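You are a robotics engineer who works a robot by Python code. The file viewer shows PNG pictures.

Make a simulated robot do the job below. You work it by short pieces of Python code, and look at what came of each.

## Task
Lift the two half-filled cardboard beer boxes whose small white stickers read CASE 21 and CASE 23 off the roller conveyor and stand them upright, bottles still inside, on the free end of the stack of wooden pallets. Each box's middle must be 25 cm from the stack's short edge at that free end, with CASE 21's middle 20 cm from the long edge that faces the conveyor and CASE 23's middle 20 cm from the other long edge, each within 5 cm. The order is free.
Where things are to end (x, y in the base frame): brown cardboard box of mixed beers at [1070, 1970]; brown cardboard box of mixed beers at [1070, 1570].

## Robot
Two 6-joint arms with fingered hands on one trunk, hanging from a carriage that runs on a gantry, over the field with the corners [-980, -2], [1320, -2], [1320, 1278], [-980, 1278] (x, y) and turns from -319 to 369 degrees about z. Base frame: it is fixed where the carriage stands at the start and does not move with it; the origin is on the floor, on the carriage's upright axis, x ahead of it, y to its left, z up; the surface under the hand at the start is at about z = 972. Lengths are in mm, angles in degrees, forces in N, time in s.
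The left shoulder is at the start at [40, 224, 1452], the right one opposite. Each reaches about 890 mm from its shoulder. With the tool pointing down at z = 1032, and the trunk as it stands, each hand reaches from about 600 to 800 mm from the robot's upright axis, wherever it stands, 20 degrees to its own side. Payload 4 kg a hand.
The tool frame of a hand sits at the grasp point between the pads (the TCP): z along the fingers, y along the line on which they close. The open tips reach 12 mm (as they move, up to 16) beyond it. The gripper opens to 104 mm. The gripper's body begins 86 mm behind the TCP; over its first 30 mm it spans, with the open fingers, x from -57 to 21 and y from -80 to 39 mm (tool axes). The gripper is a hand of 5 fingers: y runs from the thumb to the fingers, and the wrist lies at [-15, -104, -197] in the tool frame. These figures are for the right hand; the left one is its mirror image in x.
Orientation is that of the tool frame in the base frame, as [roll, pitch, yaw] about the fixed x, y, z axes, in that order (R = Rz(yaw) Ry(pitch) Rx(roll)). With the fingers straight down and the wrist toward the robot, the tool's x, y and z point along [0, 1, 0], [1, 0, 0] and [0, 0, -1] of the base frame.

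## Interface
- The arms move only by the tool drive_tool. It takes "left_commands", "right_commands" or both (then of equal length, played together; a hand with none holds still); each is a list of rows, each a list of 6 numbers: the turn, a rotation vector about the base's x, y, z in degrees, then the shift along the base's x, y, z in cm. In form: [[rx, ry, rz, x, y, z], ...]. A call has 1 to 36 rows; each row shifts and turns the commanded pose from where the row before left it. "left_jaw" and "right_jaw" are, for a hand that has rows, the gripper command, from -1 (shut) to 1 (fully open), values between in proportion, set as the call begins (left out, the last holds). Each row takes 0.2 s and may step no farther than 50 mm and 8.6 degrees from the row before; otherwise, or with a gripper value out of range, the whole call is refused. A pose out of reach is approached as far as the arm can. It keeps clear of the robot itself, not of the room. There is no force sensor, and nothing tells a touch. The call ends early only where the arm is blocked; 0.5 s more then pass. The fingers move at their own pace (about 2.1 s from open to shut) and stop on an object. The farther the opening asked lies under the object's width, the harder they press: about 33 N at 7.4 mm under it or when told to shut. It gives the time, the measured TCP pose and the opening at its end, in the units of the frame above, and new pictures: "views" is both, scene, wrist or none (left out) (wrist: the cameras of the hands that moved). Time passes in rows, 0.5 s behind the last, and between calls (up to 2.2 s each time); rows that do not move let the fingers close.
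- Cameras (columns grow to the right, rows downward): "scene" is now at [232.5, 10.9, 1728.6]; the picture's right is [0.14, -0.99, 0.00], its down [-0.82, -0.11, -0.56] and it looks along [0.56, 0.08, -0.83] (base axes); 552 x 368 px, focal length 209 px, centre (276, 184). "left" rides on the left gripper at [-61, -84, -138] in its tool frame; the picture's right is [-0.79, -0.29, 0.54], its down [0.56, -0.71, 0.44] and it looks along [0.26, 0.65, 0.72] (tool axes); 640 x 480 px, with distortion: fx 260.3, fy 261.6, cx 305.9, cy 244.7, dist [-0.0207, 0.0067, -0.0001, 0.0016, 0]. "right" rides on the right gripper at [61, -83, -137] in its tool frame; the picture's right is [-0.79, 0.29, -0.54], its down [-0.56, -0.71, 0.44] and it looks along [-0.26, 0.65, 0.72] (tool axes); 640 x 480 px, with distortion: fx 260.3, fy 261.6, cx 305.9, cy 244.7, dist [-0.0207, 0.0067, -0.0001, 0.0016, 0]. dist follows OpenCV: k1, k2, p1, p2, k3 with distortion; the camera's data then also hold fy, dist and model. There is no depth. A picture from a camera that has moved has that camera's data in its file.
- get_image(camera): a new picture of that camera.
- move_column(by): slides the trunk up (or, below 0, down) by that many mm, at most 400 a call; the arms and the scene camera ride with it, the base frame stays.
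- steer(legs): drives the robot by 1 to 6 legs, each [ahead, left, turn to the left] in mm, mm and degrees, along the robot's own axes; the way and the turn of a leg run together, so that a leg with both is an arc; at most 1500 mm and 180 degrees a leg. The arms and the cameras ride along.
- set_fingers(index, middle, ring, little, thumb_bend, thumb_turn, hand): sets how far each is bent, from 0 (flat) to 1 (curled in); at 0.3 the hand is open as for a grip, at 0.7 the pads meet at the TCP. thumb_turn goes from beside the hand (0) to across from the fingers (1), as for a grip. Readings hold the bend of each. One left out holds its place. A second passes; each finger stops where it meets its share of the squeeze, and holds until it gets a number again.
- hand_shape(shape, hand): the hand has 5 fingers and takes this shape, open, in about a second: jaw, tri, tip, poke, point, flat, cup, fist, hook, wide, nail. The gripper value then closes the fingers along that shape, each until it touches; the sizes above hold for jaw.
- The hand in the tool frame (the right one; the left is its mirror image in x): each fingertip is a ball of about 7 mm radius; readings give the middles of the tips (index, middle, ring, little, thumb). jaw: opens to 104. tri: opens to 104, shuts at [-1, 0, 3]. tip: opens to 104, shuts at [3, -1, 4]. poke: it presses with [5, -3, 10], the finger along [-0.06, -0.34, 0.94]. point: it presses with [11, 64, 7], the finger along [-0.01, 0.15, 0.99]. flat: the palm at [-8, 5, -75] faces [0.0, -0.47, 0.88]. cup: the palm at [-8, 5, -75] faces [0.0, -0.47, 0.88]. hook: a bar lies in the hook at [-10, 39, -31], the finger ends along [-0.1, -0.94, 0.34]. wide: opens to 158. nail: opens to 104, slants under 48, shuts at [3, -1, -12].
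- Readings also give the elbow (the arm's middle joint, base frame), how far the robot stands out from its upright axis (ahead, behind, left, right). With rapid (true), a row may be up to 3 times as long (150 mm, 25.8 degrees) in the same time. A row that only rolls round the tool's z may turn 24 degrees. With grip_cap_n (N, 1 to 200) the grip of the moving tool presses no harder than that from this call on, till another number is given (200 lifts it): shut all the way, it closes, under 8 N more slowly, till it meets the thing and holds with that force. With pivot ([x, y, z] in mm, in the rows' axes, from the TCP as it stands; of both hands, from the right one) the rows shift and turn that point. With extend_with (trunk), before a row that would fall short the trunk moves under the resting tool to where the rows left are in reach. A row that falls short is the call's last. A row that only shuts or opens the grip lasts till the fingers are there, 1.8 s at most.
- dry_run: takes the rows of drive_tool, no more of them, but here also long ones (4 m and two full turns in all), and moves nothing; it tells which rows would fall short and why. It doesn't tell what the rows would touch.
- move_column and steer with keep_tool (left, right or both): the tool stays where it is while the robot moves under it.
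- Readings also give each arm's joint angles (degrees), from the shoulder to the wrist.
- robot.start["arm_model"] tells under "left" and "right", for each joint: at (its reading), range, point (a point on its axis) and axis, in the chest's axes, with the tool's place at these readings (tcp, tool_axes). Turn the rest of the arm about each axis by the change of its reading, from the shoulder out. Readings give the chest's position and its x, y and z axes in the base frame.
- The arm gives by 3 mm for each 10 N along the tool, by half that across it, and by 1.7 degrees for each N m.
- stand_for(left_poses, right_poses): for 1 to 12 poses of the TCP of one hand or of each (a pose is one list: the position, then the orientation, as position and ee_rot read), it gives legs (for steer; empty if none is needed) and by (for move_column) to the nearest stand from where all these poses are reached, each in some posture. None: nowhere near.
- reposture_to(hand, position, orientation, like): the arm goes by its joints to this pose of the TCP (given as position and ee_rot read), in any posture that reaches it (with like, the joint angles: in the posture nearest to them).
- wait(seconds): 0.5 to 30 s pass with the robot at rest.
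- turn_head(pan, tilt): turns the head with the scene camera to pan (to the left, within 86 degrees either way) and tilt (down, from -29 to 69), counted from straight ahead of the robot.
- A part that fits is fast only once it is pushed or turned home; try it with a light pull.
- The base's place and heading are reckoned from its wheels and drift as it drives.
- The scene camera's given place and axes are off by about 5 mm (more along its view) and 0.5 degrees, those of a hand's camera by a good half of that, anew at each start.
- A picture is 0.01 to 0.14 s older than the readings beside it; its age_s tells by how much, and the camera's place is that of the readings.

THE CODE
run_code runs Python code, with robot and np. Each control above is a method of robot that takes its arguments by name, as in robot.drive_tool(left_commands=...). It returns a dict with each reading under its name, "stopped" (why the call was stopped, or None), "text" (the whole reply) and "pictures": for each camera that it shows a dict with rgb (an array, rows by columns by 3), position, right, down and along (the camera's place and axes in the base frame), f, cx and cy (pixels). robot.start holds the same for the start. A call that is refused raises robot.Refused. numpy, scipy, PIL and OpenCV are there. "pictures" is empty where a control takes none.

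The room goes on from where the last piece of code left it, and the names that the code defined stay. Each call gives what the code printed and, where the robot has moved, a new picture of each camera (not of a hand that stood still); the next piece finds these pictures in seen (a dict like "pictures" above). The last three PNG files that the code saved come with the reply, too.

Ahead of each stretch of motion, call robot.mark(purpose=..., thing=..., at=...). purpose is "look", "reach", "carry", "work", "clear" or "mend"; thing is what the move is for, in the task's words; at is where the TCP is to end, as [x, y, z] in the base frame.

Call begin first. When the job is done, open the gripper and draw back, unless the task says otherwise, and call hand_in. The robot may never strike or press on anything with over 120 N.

Request:
begin()

```text
The code runs in /workdir/runs/start0.
time_s: 0.0
left_position: [481.9, 408.4, 1188.3]
left_ee_rot: [180.0, 0.0, 90.1]
left_grip_width: 103.7
left_shape: jaw
left_bend: [0.3, 0.3, 0.3, 0.3, 0.3, 0.98]
left_fingertips: [[-10.9, 57.8, 2.9], [9.8, 59.0, 4.5], [30.8, 58.9, -0.1], [54.6, 55.3, -17.6], [-0.1, -59.0, 1.6]]
left_joint angles: [8.6, 48.0, 0.0, 125.0, 40.9, -86.9, 25.3]
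left_elbow: [101.3, 481.3, 1232.1]
right_position: [591.5, -424.3, 1247.9]
right_ee_rot: [-180.0, -0.1, 90.1]
right_grip_width: 103.7
right_shape: jaw
right_bend: [0.3, 0.3, 0.3, 0.3, 0.3, 0.98]
right_fingertips: [[10.8, 57.7, 2.7], [-10.1, 58.7, 4.1], [-31.5, 58.7, 0.8], [-55.3, 55.2, -18.6], [0.0, -59.3, 2.4]]
right_joint angles: [38.7, 28.5, 0.0, 99.1, 28.9, -99.7, 4.4]
right_elbow: [254.5, -387.9, 1235.4]
trunk travel left (down, up): [-625.0, 175.0]
robot x, y, heading: [-1.1, 1.2, 0.2]
stands out: [668.0, 94.0, 559.0, 488.0]
chest position: [0.4, 1.4, 1451.8]
chest axes: [[1.0, 0.0, 0.0], [0.0, 1.0, 0.0], [0.0, 0.0, 1.0]]
head pan, tilt: [7.9, 55.8]
at 0 s; pictures: scene, right, left
```

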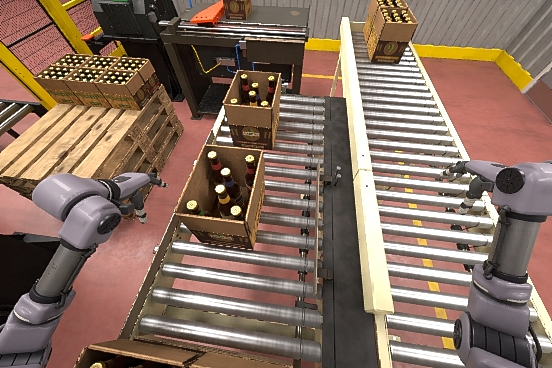

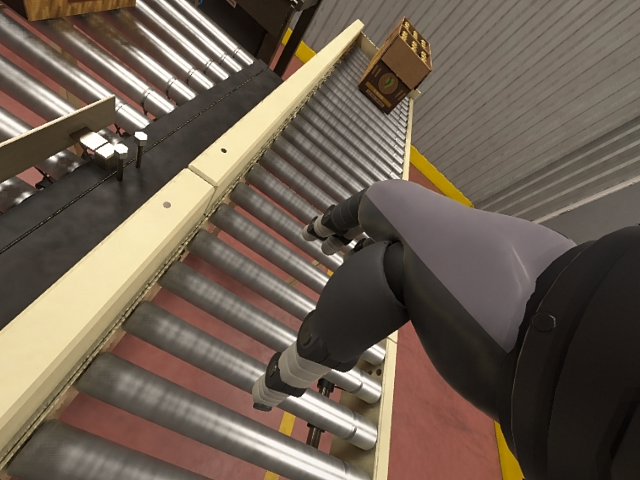

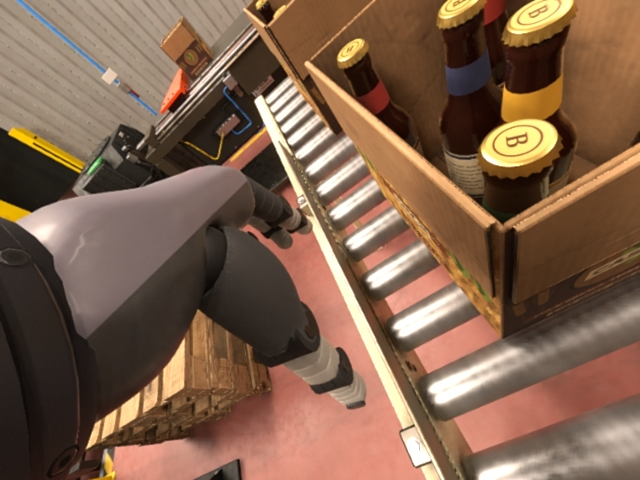

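```python
import numpy as np, cv2, json
from PIL import Image
print(robot.start.keys())
for k,v in robot.start.items():
    if k not in('pictures','text'): print(k, v)
P=robot.start['pictures']
for k,v in P.items():
    print(k,{a:b for a,b in v.items() if a!='rgb'})
def up(p,name,s=3,box=None):
    im=p['rgb'] if isinstance(p,dict) else p
    if box: im=im[box[1]:box[3],box[0]:box[2]]
    Image.fromarray(im).resize((im.shape[1]*s,im.shape[0]*s),Image.BICUBIC).save(name)
up(P['scene'],'s.png',3)
```

```text
dict_keys(['stopped', 'text', 'time_s', 'left_position', 'left_ee_rot', 'left_grip_width', 'left_shape', 'left_bend', 'left_fingertips', 'left_joint angles', 'left_elbow', 'right_position', 'right_ee_rot', 'right_grip_width', 'right_shape', 'right_bend', 'right_fingertips', 'right_joint angles', 'right_elbow', 'trunk travel left (down, up)', 'robot x, y, heading', 'stands out', 'chest position', 'chest axes', 'head pan, tilt', 'pictures', 'arm_model'])
stopped None
time_s 0.0
left_position [481.9, 408.4, 1188.3]
left_ee_rot [180.0, 0.0, 90.1]
left_grip_width 103.7
left_shape jaw
left_bend [0.3, 0.3, 0.3, 0.3, 0.3, 0.98]
left_fingertips [[-10.9, 57.8, 2.9], [9.8, 59.0, 4.5], [30.8, 58.9, -0.1], [54.6, 55.3, -17.6], [-0.1, -59.0, 1.6]]
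left_joint angles [8.6, 48.0, 0.0, 125.0, 40.9, -86.9, 25.3]
left_elbow [101.3, 481.3, 1232.1]
right_position [591.5, -424.3, 1247.9]
right_ee_rot [-180.0, -0.1, 90.1]
right_grip_width 103.7
right_shape jaw
right_bend [0.3, 0.3, 0.3, 0.3, 0.3, 0.98]
right_fingertips [[10.8, 57.7, 2.7], [-10.1, 58.7, 4.1], [-31.5, 58.7, 0.8], [-55.3, 55.2, -18.6], [0.0, -59.3, 2.4]]
right_joint angles [38.7, 28.5, 0.0, 99.1, 28.9, -99.7, 4.4]
right_elbow [254.5, -387.9, 1235.4]
trunk travel left (down, up) [-625.0, 175.0]
robot x, y, heading [-1.1, 1.2, 0.2]
stands out [668.0, 94.0, 559.0, 488.0]
chest position [0.4, 1.4, 1451.8]
chest axes [[1.0, 0.0, 0.0], [0.0, 1.0, 0.0], [0.0, 0.0, 1.0]]
head pan, tilt [7.9, 55.8]
arm_model {'left': {'at': [8.57, 48.05, 0.0, 124.96, 40.92, -86.94, 25.26], 'range': [[-66.0, 170.0], [-23.0, 147.0], [0.0, 0.0], [2.0, 144.0], [-164.0, 164.0], [-115.0, 115.0], [-172.0, 172.0]], 'point': [[40.0, 152.4, 0.0], [40.0, 223.0, 0.0], [50.3, 299.8, -68.2], [104.2, 478.9, -223.0], [198.3, 455.3, -187.3], [377.8, 422.3, -66.0], [410.9, 422.3, -109.9]], 'axis': [[0.0, -1.0, 0.0], [0.9888, 0.0, 0.1489], [0.0, 0.0, 0.0], [0.1108, -0.6685, -0.7354], [-0.7534, 0.4261, -0.5008], [-0.3408, -0.9044, -0.2568], [-0.6018, 0.0, 0.7987]], 'slides': [False, False, False, False, False, False, False], 'tcp': [482.3, 407.3, -263.3], 'tool_axes': [[0.0, 1.0, 0.0], [1.0, 0.0, 0.0], [0.0, 0.0, -1.0]]}, 'right': {'at': [38.65, 28.5, 0.0, 99.13, 28.92, -99.68, 4.35], 'range': [[-66.0, 170.0], [-23.0, 147.0], [0.0, 0.0], [2.0, 144.0], [-164.0, 164.0], [-115.0, 115.0], [-172.0, 172.0]], 'point': [[40.0, -152.3, 0.0], [40.0, -223.0, 0.0], [96.7, -272.3, -70.8], [252.5, -387.2, -217.3], [340.3, -394.0, -163.1], [487.8, -440.5, -7.8], [520.9, -440.5, -51.7]], 'axis': [[0.0, -1.0, 0.0], [-0.781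, 0.0, -0.6246], [0.0, 0.0, 0.0], [-0.2981, -0.8788, 0.3727], [0.684, 0.0757, 0.7256], [0.0611, -0.9971, 0.0465], [0.6016, -0.0004, -0.7988]], 'slides': [False, False, False, False, False, False, False], 'tcp': [592.2, -425.6, -205.0], 'tool_axes': [[-0.0005, 1.0, -0.0008], [1.0, 0.0005, -0.0002], [-0.0002, -0.0008, -1.0]]}}
scene {'position': array([ 232.5,   10.9, 1728.6]), 'right': array([ 0.1373, -0.9905,  0.    ]), 'down': array([-0.8193, -0.1136, -0.562 ]), 'along': array([ 0.5567,  0.0771, -0.8272]), 'f': 208.8, 'cx': 276.0, 'cy': 184.0, 'age_s': 0.099}
right {'position': array([ 508. , -363.6, 1383.6]), 'right': array([ 0.2891, -0.7882,  0.5433]), 'down': array([-0.7061, -0.5588, -0.435 ]), 'along': array([ 0.6465, -0.2578, -0.7181]), 'f': 260.3, 'cx': 305.9, 'cy': 244.7, 'fy': 261.6, 'dist': array([-0.0207,  0.0067, -0.0001,  0.0016,  0.    ]), 'model': 'radial', 'age_s': 0.09}
left {'position': array([ 398. ,  347. , 1326.8]), 'right': array([-0.2882, -0.7889, -0.5428]), 'down': array([-0.7059,  0.558 , -0.4361]), 'along': array([ 0.6469,  0.2575, -0.7177]), 'f': 260.3, 'cx': 305.9, 'cy': 244.7, 'fy': 261.6, 'dist': array([-0.0207,  0.0067, -0.0001,  0.0016,  0.    ]), 'model': 'radial', 'age_s': 0.096}
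at 0 s; pictures: s.png
```

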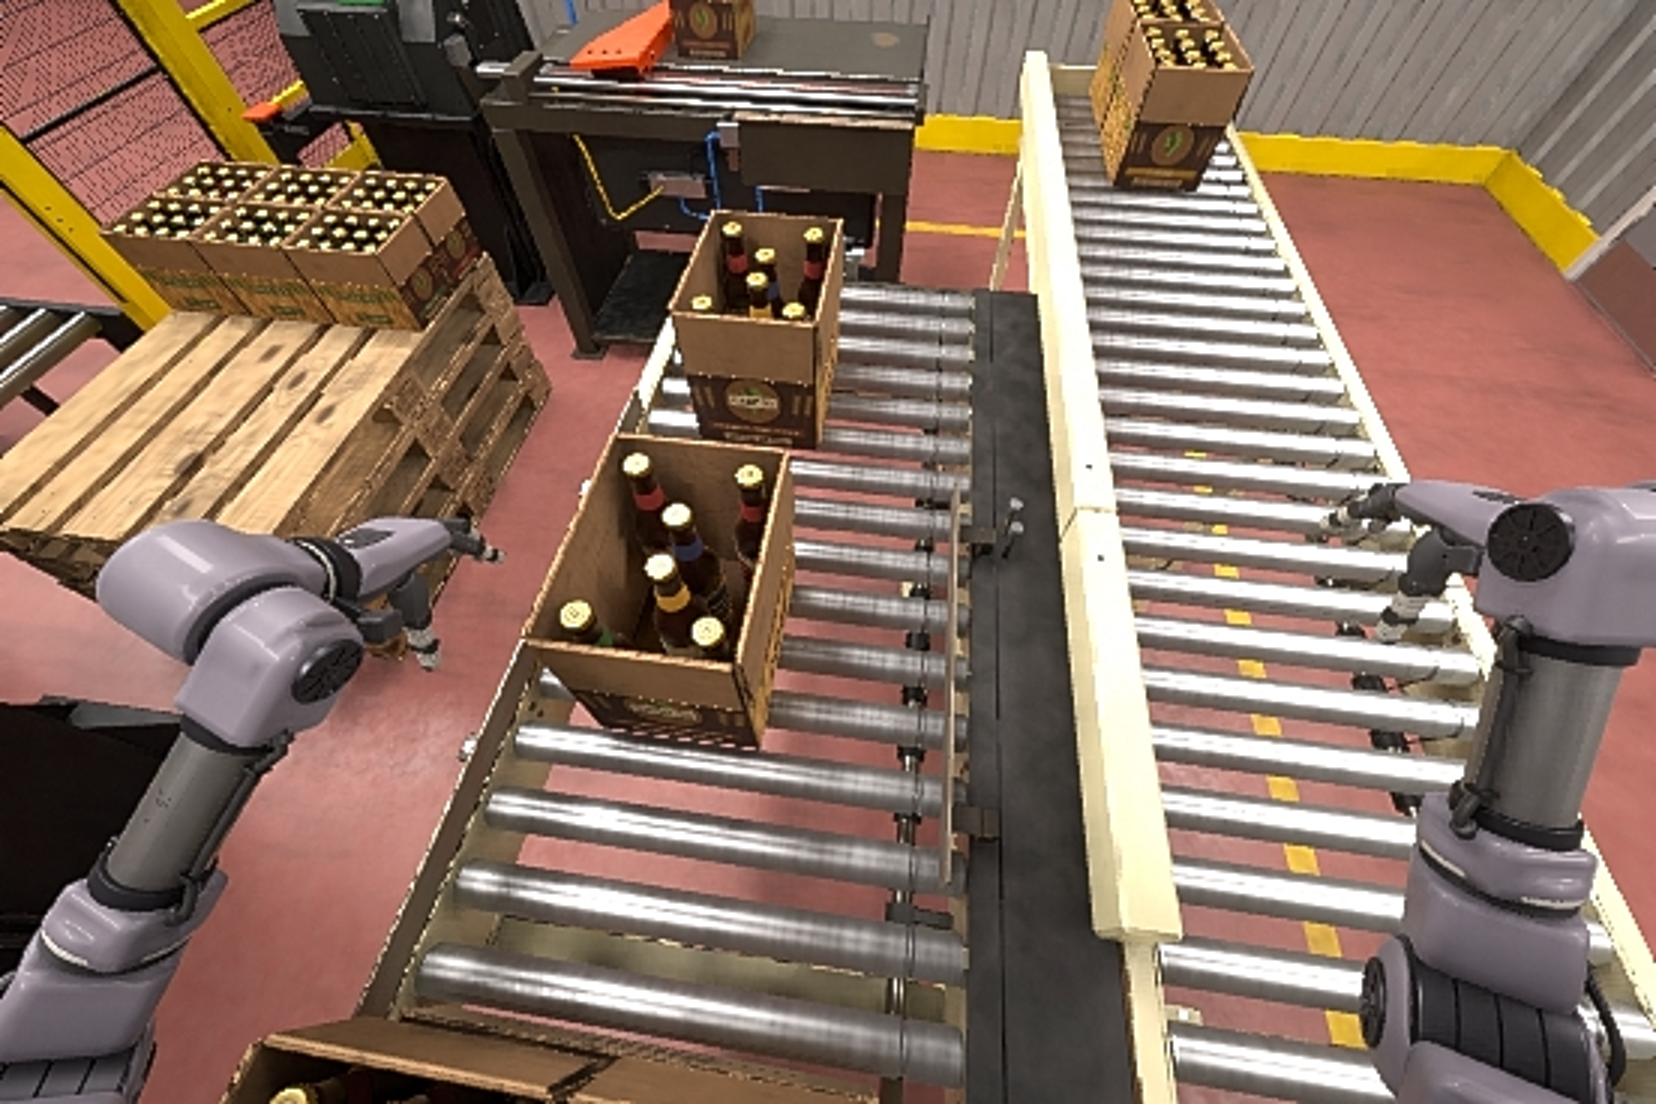

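```python
ims=[robot.get_image(camera='scene') for i in range(6)]
print(ims[0].keys())
def getp(r,c='scene'):
    return r['pictures'][c] if 'pictures' in r else r
av=np.mean([getp(r)['rgb'].astype(float) for r in ims],0).astype(np.uint8)
up(av,'a.png',10,(215,60,295,160))
up(av,'b.png',10,(170,140,275,260))
up(P['left'],'c.png',3,(300,0,640,360))
```

```text
dict_keys(['stopped', 'text', 'taken', 'pictures'])
at 0 s; pictures: a.png, b.png, c.png
```

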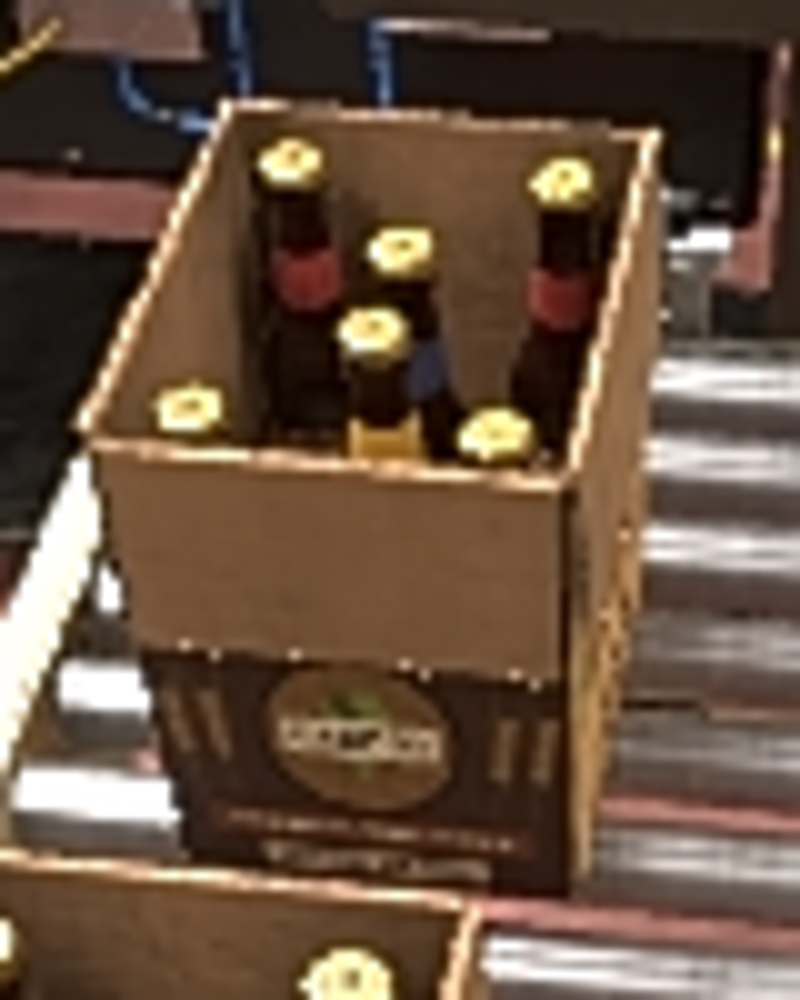

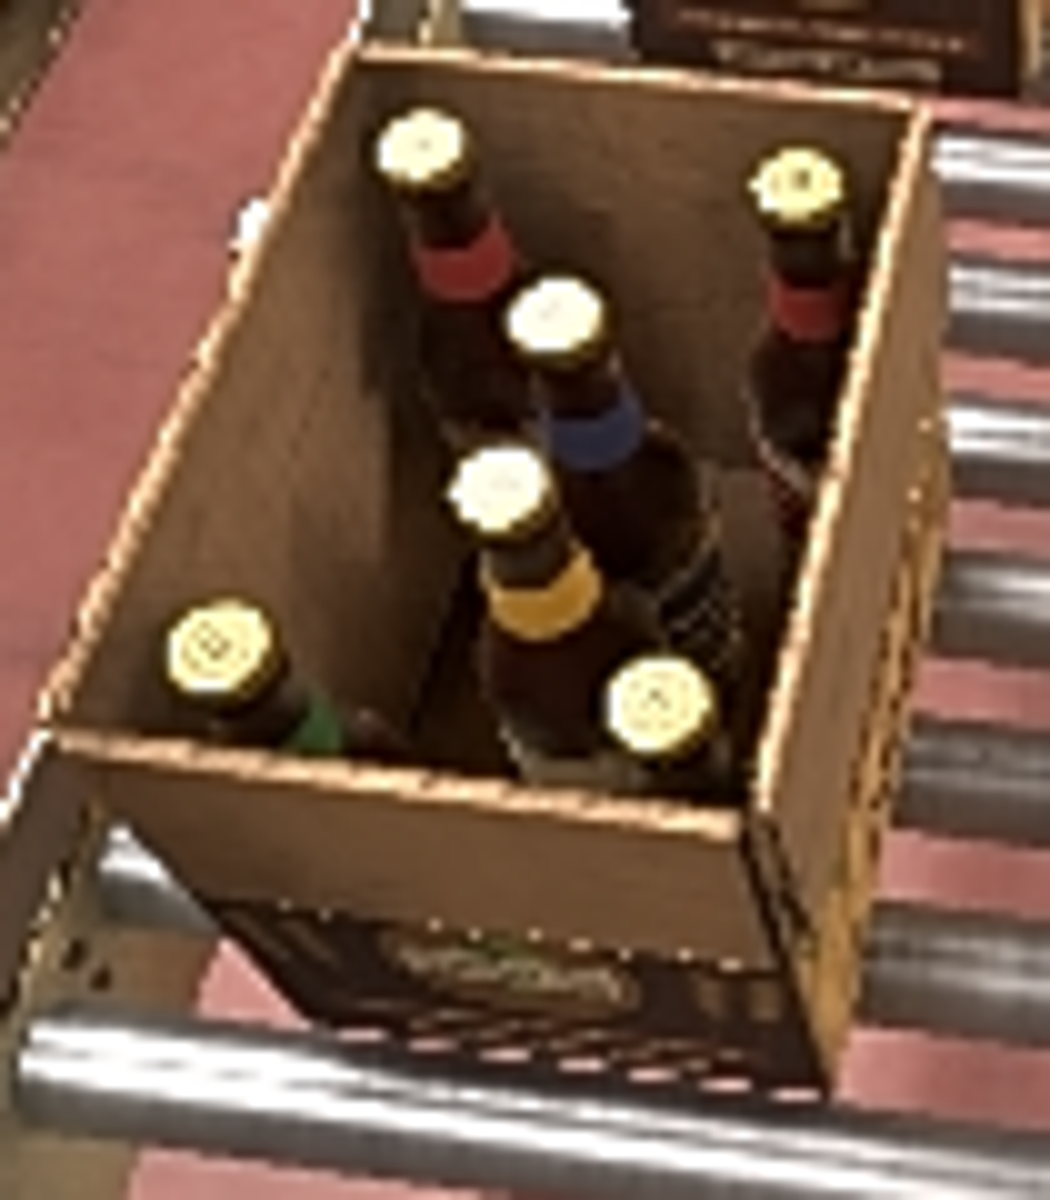

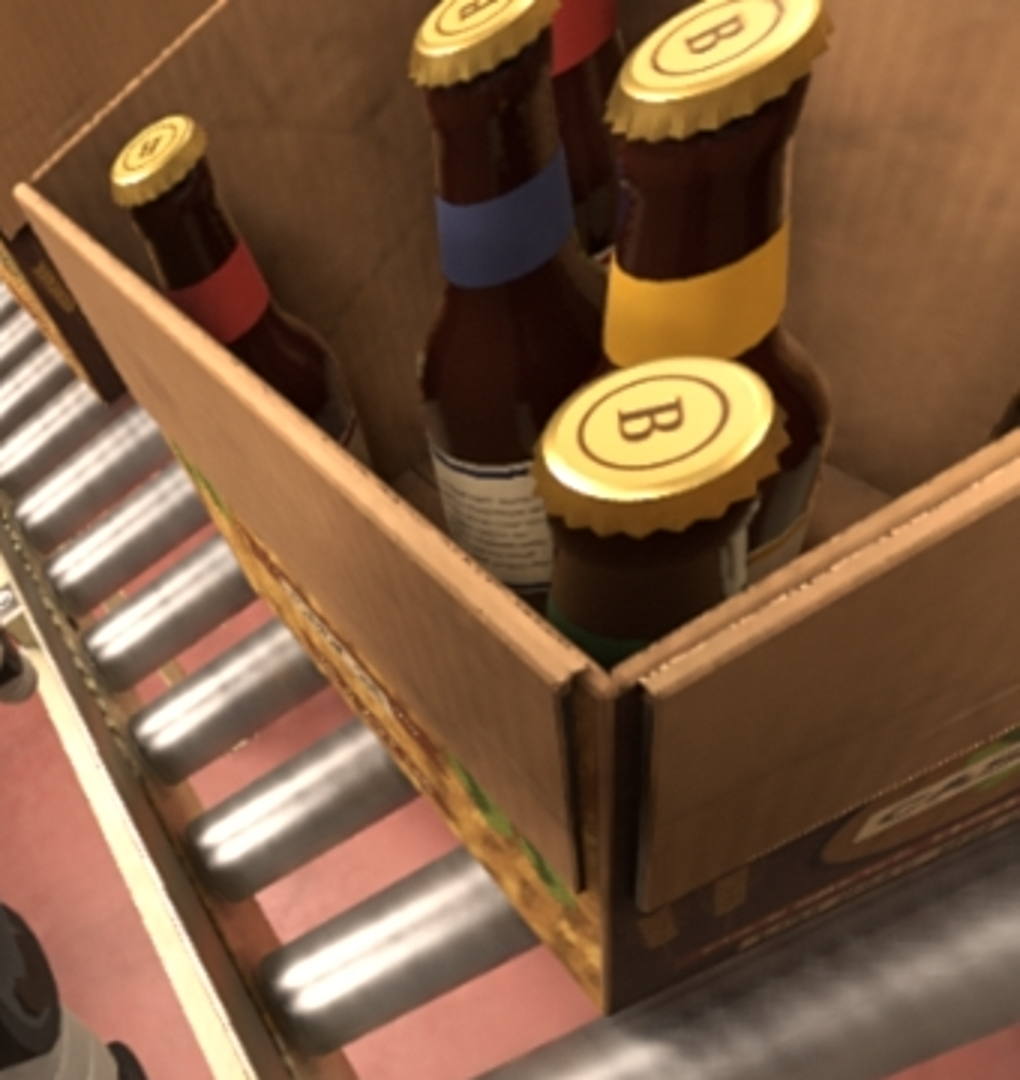

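```python
def ray(p,u,v):
    if 'dist' in p:
        K=np.array([[p['f'],0,p['cx']],[0,p.get('fy',p['f']),p['cy']],[0,0,1]])
        x,y=cv2.undistortPoints(np.array([[[u,v]]],float),K,np.array(p['dist'],float))[0,0]
    else:
        x,y=(u-p['cx'])/p['f'],(v-p['cy'])/p['f']
    d=np.array(p['along'])+x*np.array(p['right'])+y*np.array(p['down'])
    return np.array(p['position'],float),d/np.linalg.norm(d)
def onz(p,u,v,z):
    o,d=ray(p,u,v); return o+d*(z-o[2])/d[2]
def tri(*obs):
    A=np.zeros((3,3));b=np.zeros(3);rs=[]
    for p,u,v in obs:
        o,d=ray(p,u,v);M=np.eye(3)-np.outer(d,d);A+=M;b+=M@o;rs.append((o,M))
    x=np.linalg.solve(A,b)
    return x.round(1),[round(float(np.linalg.norm(M@(x-o))),1) for o,M in rs]
def proj(p,X):
    X=np.atleast_2d(np.array(X,float))-p['position']
    c=np.stack([X@p['right'],X@p['down'],X@p['along']],1)
    if 'dist' in p:
        K=np.array([[p['f'],0,p['cx']],[0,p.get('fy',p['f']),p['cy']],[0,0,1]])
        return cv2.projectPoints(c,np.zeros(3),np.zeros(3),K,np.array(p['dist'],float))[0][:,0]
    return np.stack([p['cx']+p['f']*c[:,0]/c[:,2],p['cy']+p['f']*c[:,1]/c[:,2]],1)
S=P['scene'];L=P['left']
print('near-left top',tri((S,174.3,212.6),(L,503,228)))
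print('far-left top',tri((S,204.8,144.2),(L,306,62)))
print('cap green',tri((S,191.5,204.3),(L,519,143)))
print('cap red',tri((S,211.8,154.3),(L,352,51)))
print('near-left bottom', onz(L,502,337,972))
for n,(u,v) in dict(nl=(174.3,212.6),fl=(204.8,144.2),fr=(262.5,149.8),nr=(245.5,221.5)).items(): print('A',n,onz(S,u,v,1215).round())
for n,(u,v) in dict(nl=(222.8,102.5),fl=(237,70),fr=(280.6,72.8),nr=(271.5,108)).items(): print('B',n,onz(S,u,v,1215).round())
print('C',onz(S,88,346,1215).round(), onz(S,128,340,1215).round(),onz(S,290,367,1215).round())
for z in (500,576,720,800):
    print(z,[onz(S,u/3,v/3,z).round() for u,v in [(425,335),(490,255),(170,312),(270,535),(0,530)]])
```

```text
near-left top (array([ 441.4,  312.6, 1226.9]), [0.6, 0.6])
far-left top (array([ 697.4,  314.1, 1222.3]), [3.5, 3.5])
cap green (array([ 474.5,  280.2, 1218.7]), [1.6, 1.6])
cap red (array([ 660.9,  279.8, 1216.2]), [4.2, 4.2])
near-left bottom [446.8231188  307.63218719 972.        ]
A nl [ 447.  320. 1215.]
A fl [ 708.  322. 1215.]
A fr [ 709.  123. 1215.]
A nr [ 448.  122. 1215.]
B nl [ 944.  327. 1215.]
B fl [1198.  331. 1215.]
B fr [1202.  124. 1215.]
B nr [ 935.  126. 1215.]
C [ 150.  369. 1215.] [ 170.  297. 1215.] [ 173.  -24. 1215.]
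500 [array([1694., 1475.,  500.]), array([2141., 1469.,  500.]), array([1691., 2342.,  500.]), array([ 923., 1467.,  500.]), array([ 847., 2126.,  500.])]
576 [array([1603., 1384.,  576.]), array([2023., 1379.,  576.]), array([1601., 2198.,  576.]), array([ 881., 1377.,  576.]), array([ 809., 1996.,  576.])]
720 [array([1432., 1213.,  720.]), array([1799., 1208.,  720.]), array([1430., 1925.,  720.]), array([ 800., 1207.,  720.]), array([ 737., 1748.,  720.])]
800 [array([1337., 1117.,  800.]), array([1675., 1113.,  800.]), array([1335., 1773.,  800.]), array([ 755., 1112.,  800.]), array([ 697., 1610.,  800.])]
at 0 s; pictures: none, as the robot has not moved
```

```python
robot.mark(purpose='look',thing='beer boxes on the roller conveyor and the pallet stack',at=[482,408,1188])
r=robot.turn_head(pan=80,tilt=58)
print(r['text'])
S2=r['pictures']['scene']
up(S2,'s.png',3)
```

```text
time_s: 1.8
left_position: [481.9, 408.4, 1188.3]
left_ee_rot: [180.0, 0.0, 90.1]
left_grip_width: 103.7
left_shape: jaw
left_bend: [0.3, 0.3, 0.3, 0.3, 0.3, 0.98]
left_fingertips: [[-10.9, 57.8, 2.9], [9.8, 59.0, 4.5], [30.8, 58.9, -0.1], [54.6, 55.3, -17.6], [-0.1, -59.0, 1.6]]
left_joint angles: [8.6, 48.0, 0.0, 125.0, 40.9, -86.9, 25.3]
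left_elbow: [101.3, 481.3, 1232.1]
right_position: [591.5, -424.3, 1247.9]
right_ee_rot: [-180.0, -0.1, 90.1]
right_grip_width: 103.7
right_shape: jaw
right_bend: [0.3, 0.3, 0.3, 0.3, 0.3, 0.98]
right_fingertips: [[10.8, 57.7, 2.7], [-10.1, 58.7, 4.1], [-31.5, 58.7, 0.8], [-55.3, 55.2, -18.6], [0.0, -59.3, 2.4]]
right_joint angles: [38.7, 28.5, 0.0, 99.1, 28.9, -99.7, 4.4]
right_elbow: [254.5, -387.9, 1235.4]
trunk travel left (down, up): [-625.0, 175.0]
robot x, y, heading: [-1.1, 1.2, 0.2]
stands out: [668.0, 94.0, 559.0, 488.0]
chest position: [0.4, 1.4, 1451.8]
chest axes: [[1.0, 0.0, 0.0], [0.0, 1.0, 0.0], [0.0, 0.0, 1.0]]
head pan, tilt: [79.9, 58.1]
at 2 s; pictures: scene, s.png
```

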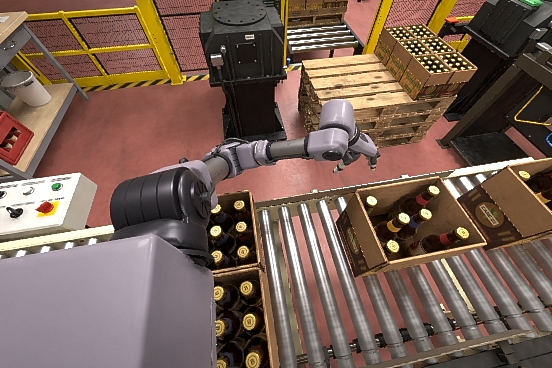

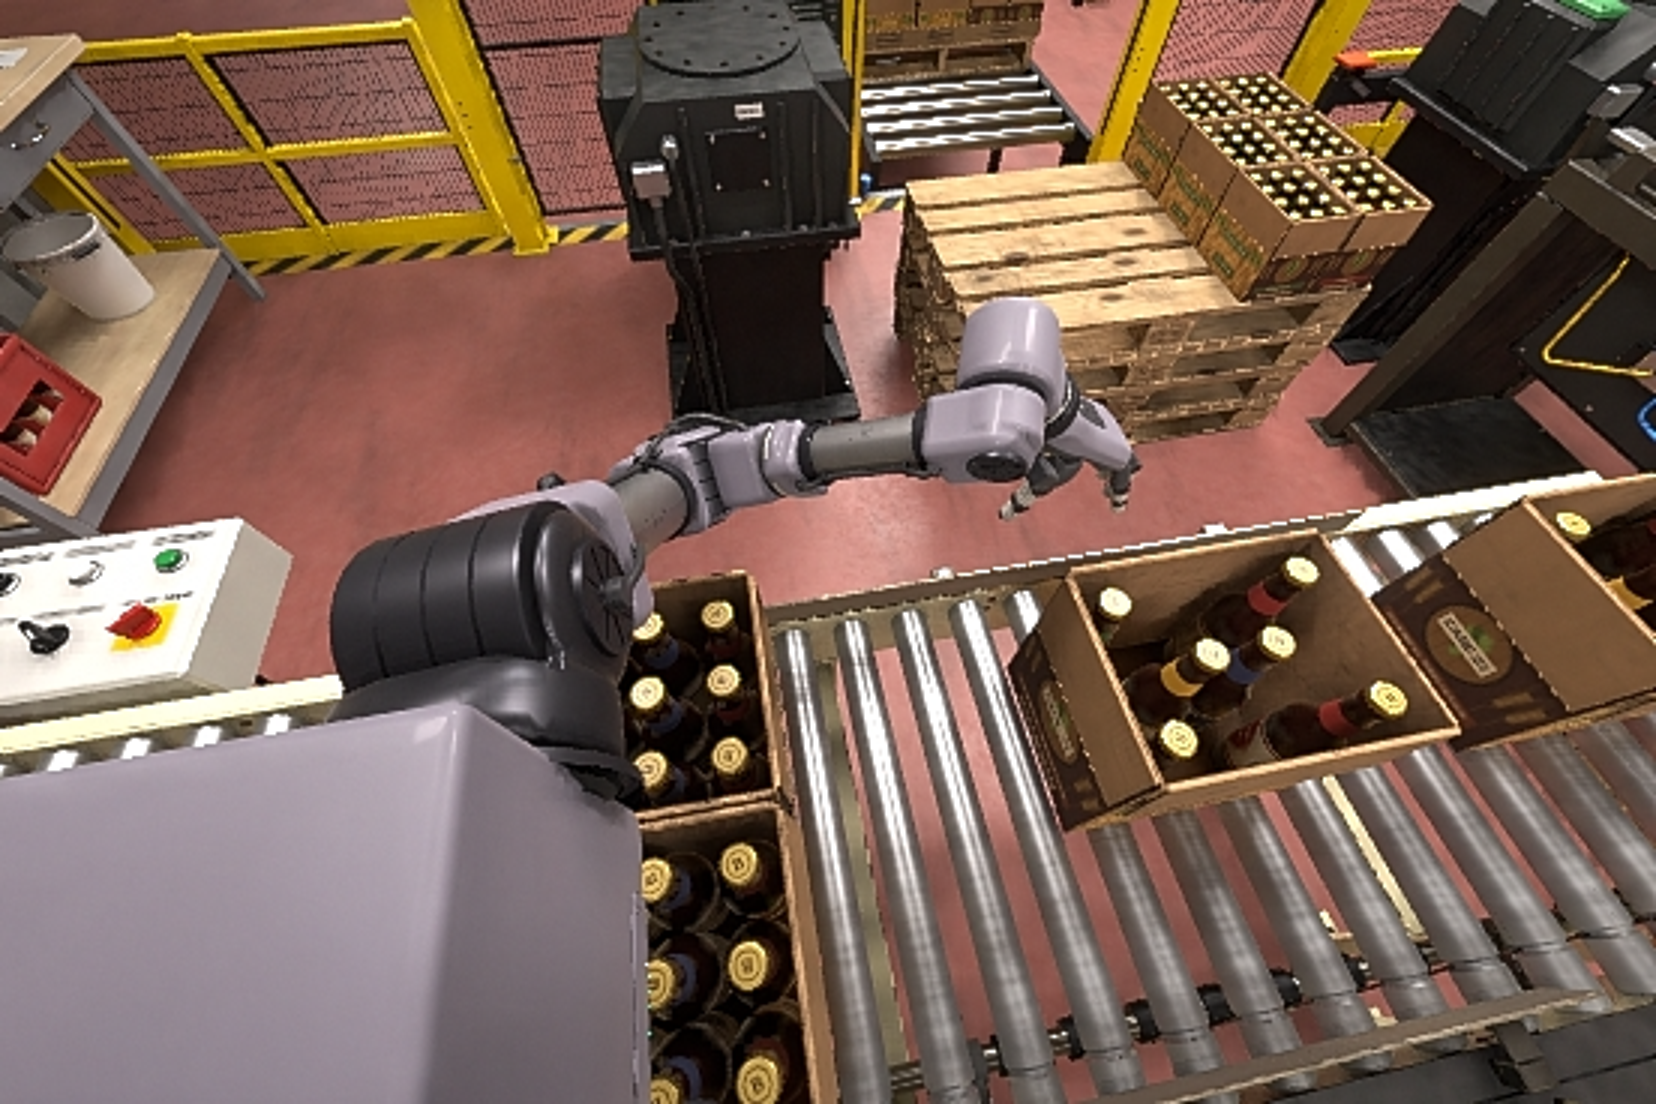

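```python
ims=[robot.get_image(camera='scene')['pictures']['scene'] for i in range(10)]
av2=np.mean([p['rgb'].astype(float) for p in ims],0).astype(np.uint8)
print({a:b for a,b in S2.items() if a!='rgb'})
print(tri((S,174.3,212.6),(S2,356.3,190)),tri((S,204.8,144.2),(S2,441,178)),tri((S,262.5,149.8),(S2,486,243.5)),tri((S,245.5,221.5),(S2,388.5,263)))
def rect(p,img,o,ex,ey,w,h,s=6):
    # sample plane o+ex*i+ey*j (mm)
    ii,jj=np.meshgrid(np.arange(w*s)/s,np.arange(h*s)/s)
    X=np.array(o,float)+ii.reshape(-1,1)*np.array(ex,float)+jj.reshape(-1,1)*np.array(ey,float)
    uv=proj(p,X).astype(np.float32)
    return cv2.remap(img,uv[:,0].reshape(ii.shape),uv[:,1].reshape(ii.shape),cv2.INTER_CUBIC)
a=rect(S2,av2,[928,330,1150],[0,-1,0],[0,0,-1],220,160,4)
b=rect(S,av,[928,330,1150],[0,-1,0],[0,0,-1],220,160,4)
Image.fromarray(np.hstack([a,b])).save('a.png')
a=rect(S2,av2,[443,330,1150],[0,-1,0],[0,0,-1],220,160,4)
b=rect(S,av,[443,330,1150],[0,-1,0],[0,0,-1],220,160,4)
Image.fromarray(np.hstack([a,b])).save('b.png')
a=rect(L,L['rgb'],[445,330,1150],[0,-1,0],[0,0,-1],220,160,4)
Image.fromarray(a).save('c.png')
```

```text
{'position': array([ 172.4,   70.5, 1725.8]), 'right': array([ 0.9844, -0.1758,  0.    ]), 'down': array([-0.1492, -0.8354, -0.5291]), 'along': array([ 0.093 ,  0.5209, -0.8486]), 'f': 208.8, 'cx': 276.0, 'cy': 184.0, 'age_s': 0.102}
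(array([ 452.5,  327.5, 1205.2]), [1.8, 1.8]) (array([ 690.4,  310.9, 1233.1]), [0.4, 0.4]) (array([ 734. ,  128.1, 1187.2]), [0.7, 0.7]) (array([ 451.2,  124.2, 1208.9]), [0.7, 0.7])
at 2 s; pictures: a.png, b.png, c.png
```

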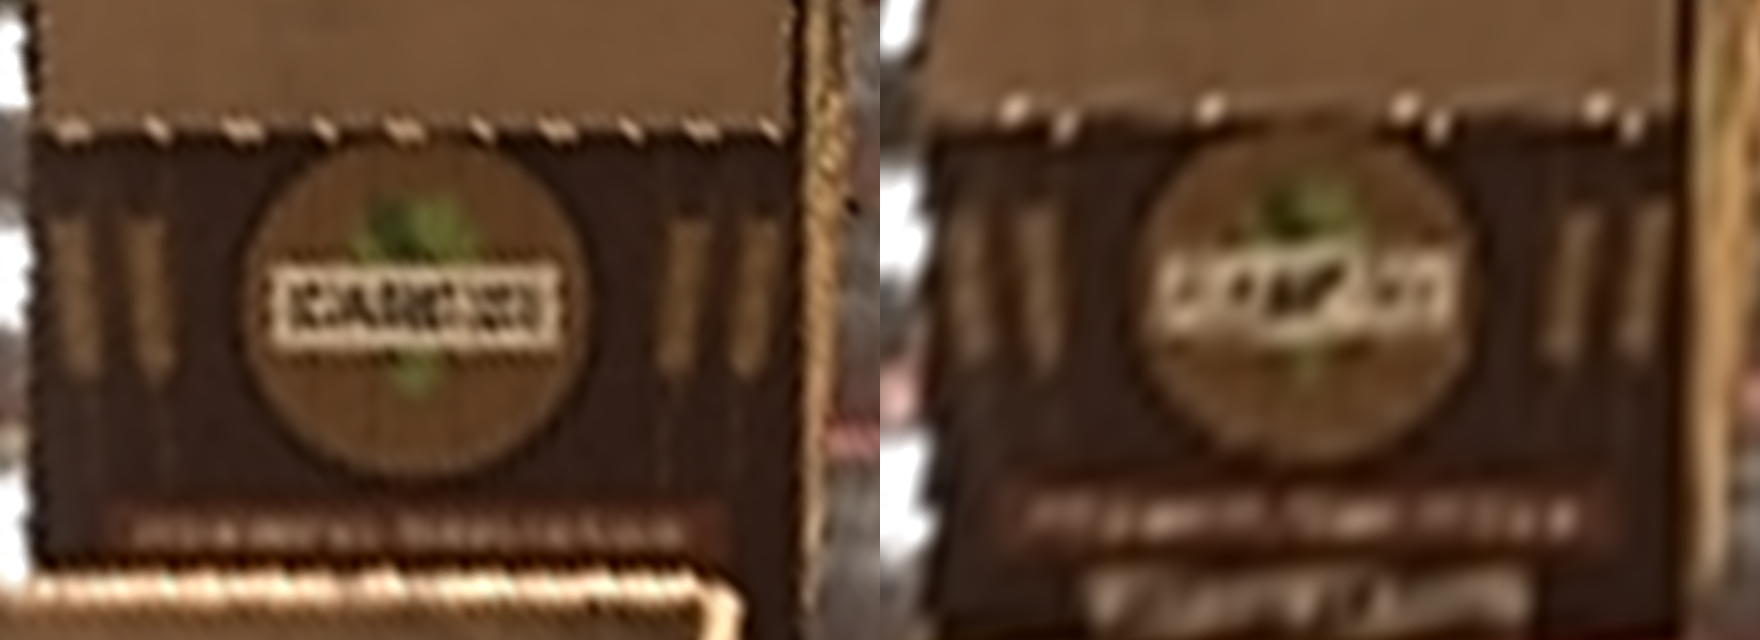

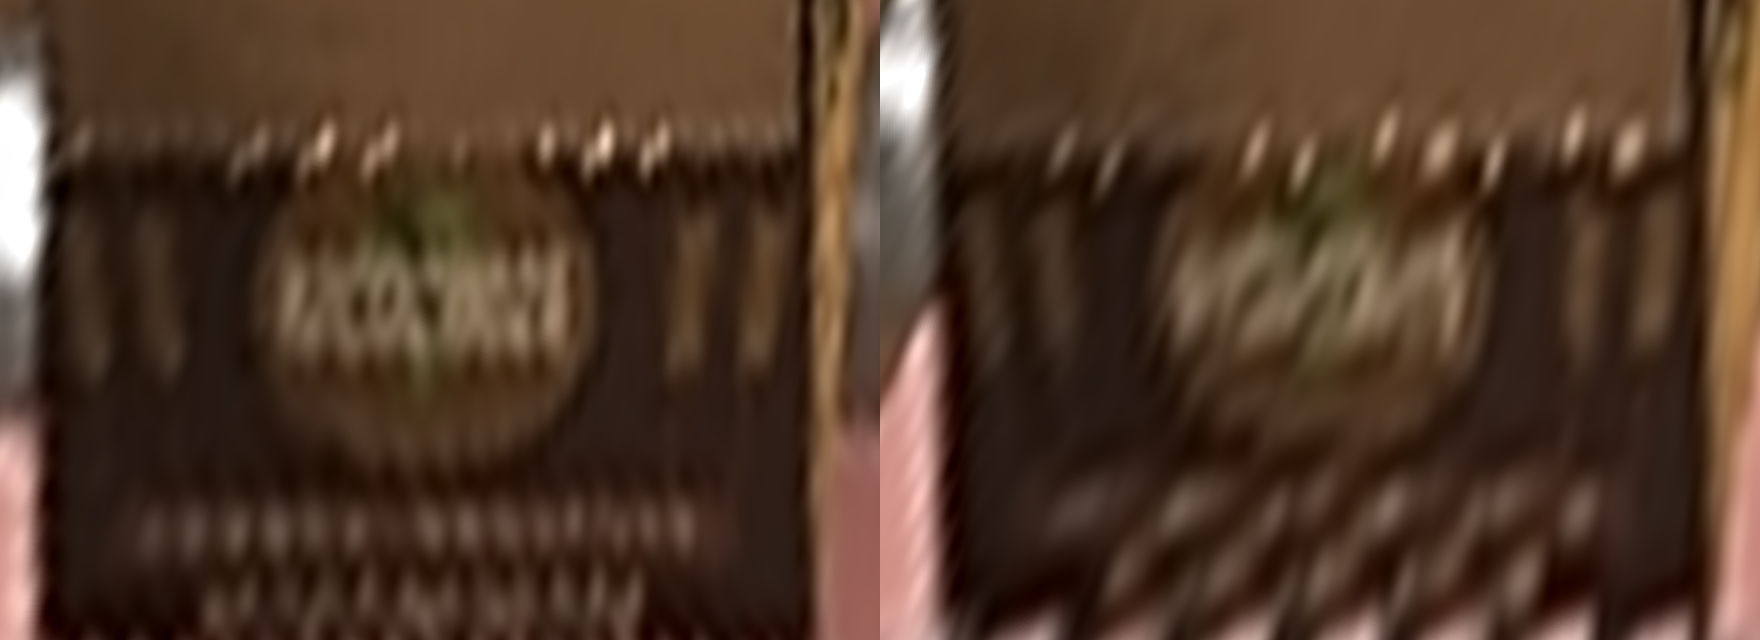

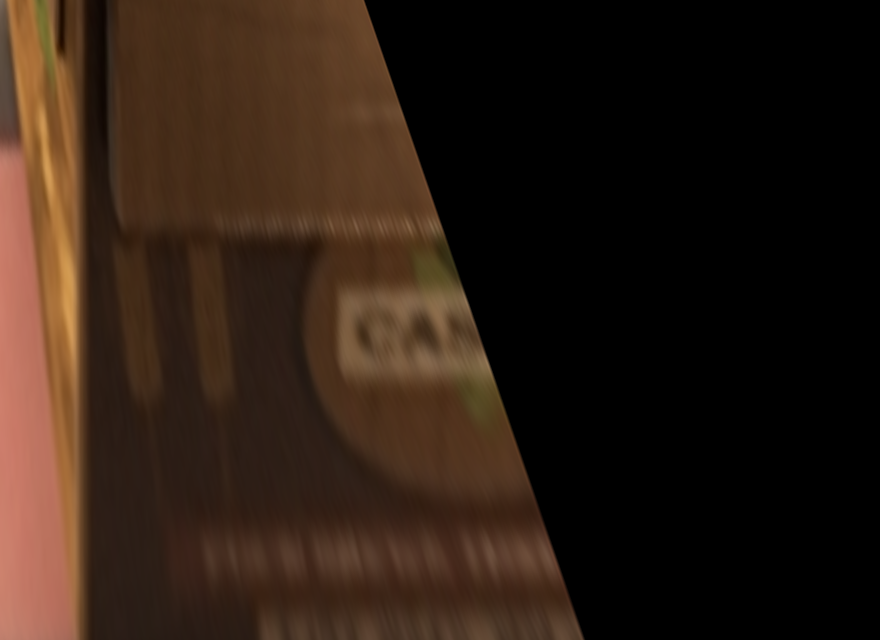

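```python
from scipy.spatial.transform import Rotation as Rot
from scipy.optimize import least_squares
AM=robot.start['arm_model']
def fk(h,q):
    m=AM[h];R=np.eye(3);t=np.zeros(3);pts=[]
    for i in range(7):
        p=np.array(m['point'][i]);a=np.array(m['axis'][i])
        pts.append(R@p+t)
        if np.linalg.norm(a)<.5: continue
        Ri=Rot.from_rotvec(a/np.linalg.norm(a)*np.radians(q[i]-m['at'][i])).as_matrix()
        t=t+R@(p-Ri@p);R=R@Ri
    return R@np.array(m['tcp'])+t,R@np.array(m['tool_axes']).T,np.array(pts)
idx=[0,1,3,4,5,6]
def ik(h,pos,Rm,q0=None):
    m=AM[h];q0=np.array(m['at'] if q0 is None else q0,float)
    lo=np.array(m['range'])[idx,0];hi=np.array(m['range'])[idx,1]
    def f(x):
        q=np.zeros(7);q[idx]=x;p,R,_=fk(h,q)
        return np.r_[p-pos,Rot.from_matrix(R@Rm.T).as_rotvec()*300]
    s=least_squares(f,np.clip(q0[idx],lo+.01,hi-.01),bounds=(lo,hi))
    q=np.zeros(7);q[idx]=s.x
    return q,np.linalg.norm(s.fun)
def Rg(h,pitch=0,roll=0):
    # wall pinch; pitch: fingers lean ahead; roll: wrist leans outward
    s=1 if h=='left' else -1
    y=np.array([0,-s,0.]);z=np.array([0,0,-1.]);R=np.stack([np.cross(y,z),y,z],1)
    return Rot.from_rotvec([0,-np.radians(pitch),0]).as_matrix()@Rot.from_rotvec([-s*np.radians(roll),0,0]).as_matrix()@R
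np.set_printoptions(suppress=True,precision=1,linewidth=160)
for pitch in (0,20):
  for dx in (350,450,550,650,700):
    for dz in (-200,-300,-400,-500):
        q,e=ik('left',np.array([dx,95,dz]),Rg('left',pitch))
        print(pitch,dx,dz,q[idx],round(e,1),'elbow',fk('left',q)[2][3],'wr',fk('left',q)[2][5])
print('pallet')
for z in (576,):
    print([onz(S2,u/3,v/3,z).round() for u,v in [(906,182),(1125,162),(1240,303),(1370,287),(1065,330),(962,298)]])
print('floor',[onz(S2,u/3,v/3,0).round() for u,v in [(860,418),(675,415),(1262,424),(1140,440),(895,335),(1330,445)]])
for z in (900,1000,1100,1200): print(z,[onz(S2,u/3,v/3,z).round() for u,v in [(848,80),(600,100),(860,235),(632,255)]])
```

```text
0 350 -200 [  22.4   21.2  144.    90.7 -115.   -16.5] 67.5 elbow [ 190.   347.6 -285.2] wr [358.2 276.3 -19.4]
0 350 -300 [   5.4   11.4  140.8   69.4 -115.   -39.6] 69.5 elbow [ 101.7  291.1 -333. ] wr [ 347.2  276.4 -125. ]
0 350 -400 [  -1.3  -17.6  123.3   24.3 -115.   -77.5] 40.6 elbow [  62.9  118.8 -328.6] wr [ 353.9  210.4 -235.1]
0 350 -500 [  -2.5  -16.2  111.    21.8 -107.6  -83.8] 0.0 elbow [  55.9  126.7 -331.4] wr [ 365.   199.5 -302.7]
0 450 -200 [  27.7   13.8  127.9   79.  -115.   -30.6] 88.7 elbow [ 222.2  305.1 -281.8] wr [433.3 288.8 -38.7]
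0 450 -300 [  19.5   -1.7  116.2   51.4 -115.   -55.3] 70.9 elbow [ 183.1  212.9 -314.2] wr [ 456.1  254.  -149.9]
0 450 -400 [  16.9  -13.6  104.6   27.3 -115.   -72.6] 13.5 elbow [ 166.3  142.1 -311.2] wr [ 464.3  201.1 -212.8]
0 450 -500 [  13.7  -11.5   91.9   26.4 -102.7  -80.8] 0.0 elbow [ 149.5  154.1 -320.3] wr [ 465.   199.5 -302.7]
0 550 -200 [  48.3   -7.3   85.6   42.6 -115.   -56.7] 73.2 elbow [ 315.   179.4 -204.5] wr [591.8 213.  -46.1]
0 550 -300 [  39.6   -9.8   86.3   34.1 -115.   -65.2] 25.5 elbow [ 279.7  164.6 -241.8] wr [ 572.9  201.2 -119.1]
0 550 -400 [  33.7   -9.6   80.3   30.4 -108.   -73.6] 0.0 elbow [ 253.5  165.3 -265.4] wr [ 565.   199.5 -202.7]
0 550 -500 [ 32.4  -8.3  64.   29.9 -93.1 -83.1] 0.0 elbow [ 248.1  173.3 -271.3] wr [ 565.   199.5 -302.7]
0 650 -200 [  66.1   -7.3   56.6   37.1 -113.   -65.4] 0.0 elbow [ 364.3  179.  -110.7] wr [665.  199.5  -2.7]
0 650 -300 [  59.3   -7.3   51.3   34.1 -103.6  -73.4] 0.0 elbow [ 349.   179.1 -148.2] wr [ 665.   199.5 -102.7]
0 650 -400 [ 59.9  -6.8  31.9  33.4 -88.1 -84.3] 0.0 elbow [ 350.8  182.5 -145.3] wr [ 665.   199.5 -202.7]
0 650 -500 [ 59.   -6.5  16.6  34.6 -72.1 -94. ] 26.0 elbow [ 348.7  183.8 -150. ] wr [ 635.   199.2 -292.1]
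0 700 -200 [ 84.8  -6.4  17.2  36.2 -94.9 -78. ] 9.6 elbow [383.3 184.8  -0.9] wr [703.1 200.1  -2.6]
0 700 -300 [ 76.4  -6.4  16.9  35.  -87.2 -83.3] 15.9 elbow [379.4 184.4 -51.2] wr [ 695.3  200.1 -100.4]
0 700 -400 [ 68.1  -6.5  16.7  34.4 -78.5 -88.6] 34.0 elbow [368.6 184.1 -99.2] wr [ 673.9  200.  -193.7]
0 700 -500 [ 60.3  -6.6  16.5  34.2 -69.2 -93.8] 63.3 elbow [ 352.   183.5 -143. ] wr [ 641.2  198.9 -278.9]
20 350 -200 [  20.    14.3  144.    74.9 -115.   -37.1] 80.7 elbow [ 182.5  308.  -303. ] wr [355.5 275.3 -33. ]
20 350 -300 [  -1.7   -9.   144.    39.6 -115.   -72.4] 54.4 elbow [  59.9  168.9 -340.6] wr [ 304.1  249.3 -149.5]
20 350 -400 [  -7.9  -23.   134.    18.7 -110.5  -94.2] 11.6 elbow [  26.5   88.5 -317.9] wr [ 300.6  212.7 -213.6]
20 350 -500 [ -13.8  -19.8  120.3   20.   -91.9 -100.9] 0.0 elbow [  -8.   106.6 -321.7] wr [ 296.6  199.5 -309.5]
20 450 -200 [  23.2    5.8  135.8   61.  -115.   -48.8] 67.8 elbow [ 202.6  257.8 -302.8] wr [391.6 271.7 -42.8]
20 450 -300 [  13.9  -21.7  125.    18.2 -115.   -83.3] 29.0 elbow [ 145.9   95.5 -303.1] wr [ 394.2  201.3 -134. ]
20 450 -400 [   7.2  -18.8  117.6   19.4 -105.9  -88.8] 0.0 elbow [ 110.7  112.1 -319.5] wr [ 396.6  199.5 -209.5]
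20 450 -500 [  2.5 -14.3 104.5  23.3 -89.3 -94.9] 0.0 elbow [  84.5  137.8 -331.8] wr [ 396.6  199.5 -309.5]
20 550 -200 [  38.1  -12.5  107.3   30.6 -115.   -69.2] 37.6 elbow [ 271.   148.7 -245.8] wr [505.3 208.3 -36.7]
20 550 -300 [  29.6  -14.4  105.4   24.6 -111.7  -77.8] 0.0 elbow [ 230.9  137.5 -274.9] wr [ 496.6  199.5 -109.5]
20 550 -400 [ 22.2 -12.6  96.9  24.7 -98.1 -85.8] 0.0 elbow [ 194.9  148.  -299.6] wr [ 496.6  199.5 -209.5]
20 550 -500 [ 19.1 -10.3  83.1  26.9 -83.2 -93.6] 0.0 elbow [ 179.6  161.5 -310. ] wr [ 496.6  199.5 -309.5]
20 650 -200 [  52.9   -9.9   82.2   30.4 -109.1  -73.1] 0.0 elbow [ 328.8  164.  -180.2] wr [596.6 199.5  -9.5]
20 650 -300 [ 44.5  -9.6  78.4  28.6 -99.1 -80.6] 0.0 elbow [ 299.2  165.5 -221. ] wr [ 596.6  199.5 -109.5]
20 650 -400 [ 39.6  -8.7  68.4  28.8 -86.7 -88.5] 0.0 elbow [ 280.2  170.9 -242.8] wr [ 596.6  199.5 -209.5]
20 650 -500 [ 40.7  -7.3  48.7  32.1 -70.9 -98.6] 0.0 elbow [ 285.3  179.  -239.2] wr [ 596.6  199.5 -309.5]
20 700 -200 [  61.6   -8.2   64.    31.3 -100.3  -77.5] 0.0 elbow [ 353.9  173.9 -135.5] wr [646.6 199.5  -9.5]
20 700 -300 [ 54.3  -8.   59.4  30.3 -90.7 -84.4] 0.0 elbow [ 334.5  175.2 -174.1] wr [ 646.6  199.5 -109.5]
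20 700 -400 [ 52.2  -7.2  45.4  31.7 -77.2 -93.3] 0.0 elbow [ 328.4  179.6 -185.1] wr [ 646.6  199.5 -209.5]
20 700 -500 [  58.    -6.4   16.9   38.1  -57.3 -107.8] 15.3 elbow [ 346.1  184.7 -155.5] wr [ 629.4  198.5 -304.2]
pallet
[array([ 824., 2199.,  576.]), array([1618., 2191.,  576.]), array([1613., 1399.,  576.]), array([2027., 1400.,  576.]), array([1074., 1376.,  576.]), array([ 833., 1561.,  576.])]
floor [array([ 584., 1691.,    0.]), array([ -98., 1828.,    0.]), array([2050., 1399.,    0.]), array([1569., 1404.,    0.]), array([ 821., 2124.,    0.]), array([2238., 1260.,    0.])]
900 [array([ 607., 2172.,  900.]), array([-106., 2172.,  900.]), array([ 483., 1399.,  900.]), array([ -27., 1413.,  900.])]
1000 [array([ 554., 1917., 1000.]), array([ -73., 1917., 1000.]), array([ 446., 1238., 1000.]), array([  -3., 1251., 1000.])]
1100 [array([ 502., 1663., 1100.]), array([ -39., 1663., 1100.]), array([ 408., 1078., 1100.]), array([  21., 1088., 1100.])]
1200 [array([ 449., 1408., 1200.]), array([  -5., 1408., 1200.]), array([ 370.,  917., 1200.]), array([  45.,  926., 1200.])]
at 2 s; pictures: none, as the robot has not moved
```

```python
a=rect(L,L['rgb'],[720,310,1150],[-1,0,0],[0,0,-1],290,190,4)
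Image.fromarray(a).save('a.png')
R0=P['right']
up(R0,'b.png',4,(0,0,200,160))
# rail of conveyor : bracket seen in left and scene
print('bracket near',tri((S,156,249),(L,414,445),(S2,314.5,191.5)))
print('bracket far',tri((S,195,162.5),(L,302,200),(S2,404.5,176.3)))
print('rail end',tri((L,259,97),(S2,531,157.5)))
up(L,'c.png',2)
```

```text
bracket near (array([ 389.3,  434. , 1032. ]), [2.5, 5.9, 3.4])
bracket far (array([ 751.5,  430.7, 1042.7]), [4.0, 7.0, 4.7])
rail end (array([1345.3,  429.1, 1017.6]), [13.9, 13.9])
at 2 s; pictures: a.png, b.png, c.png
```

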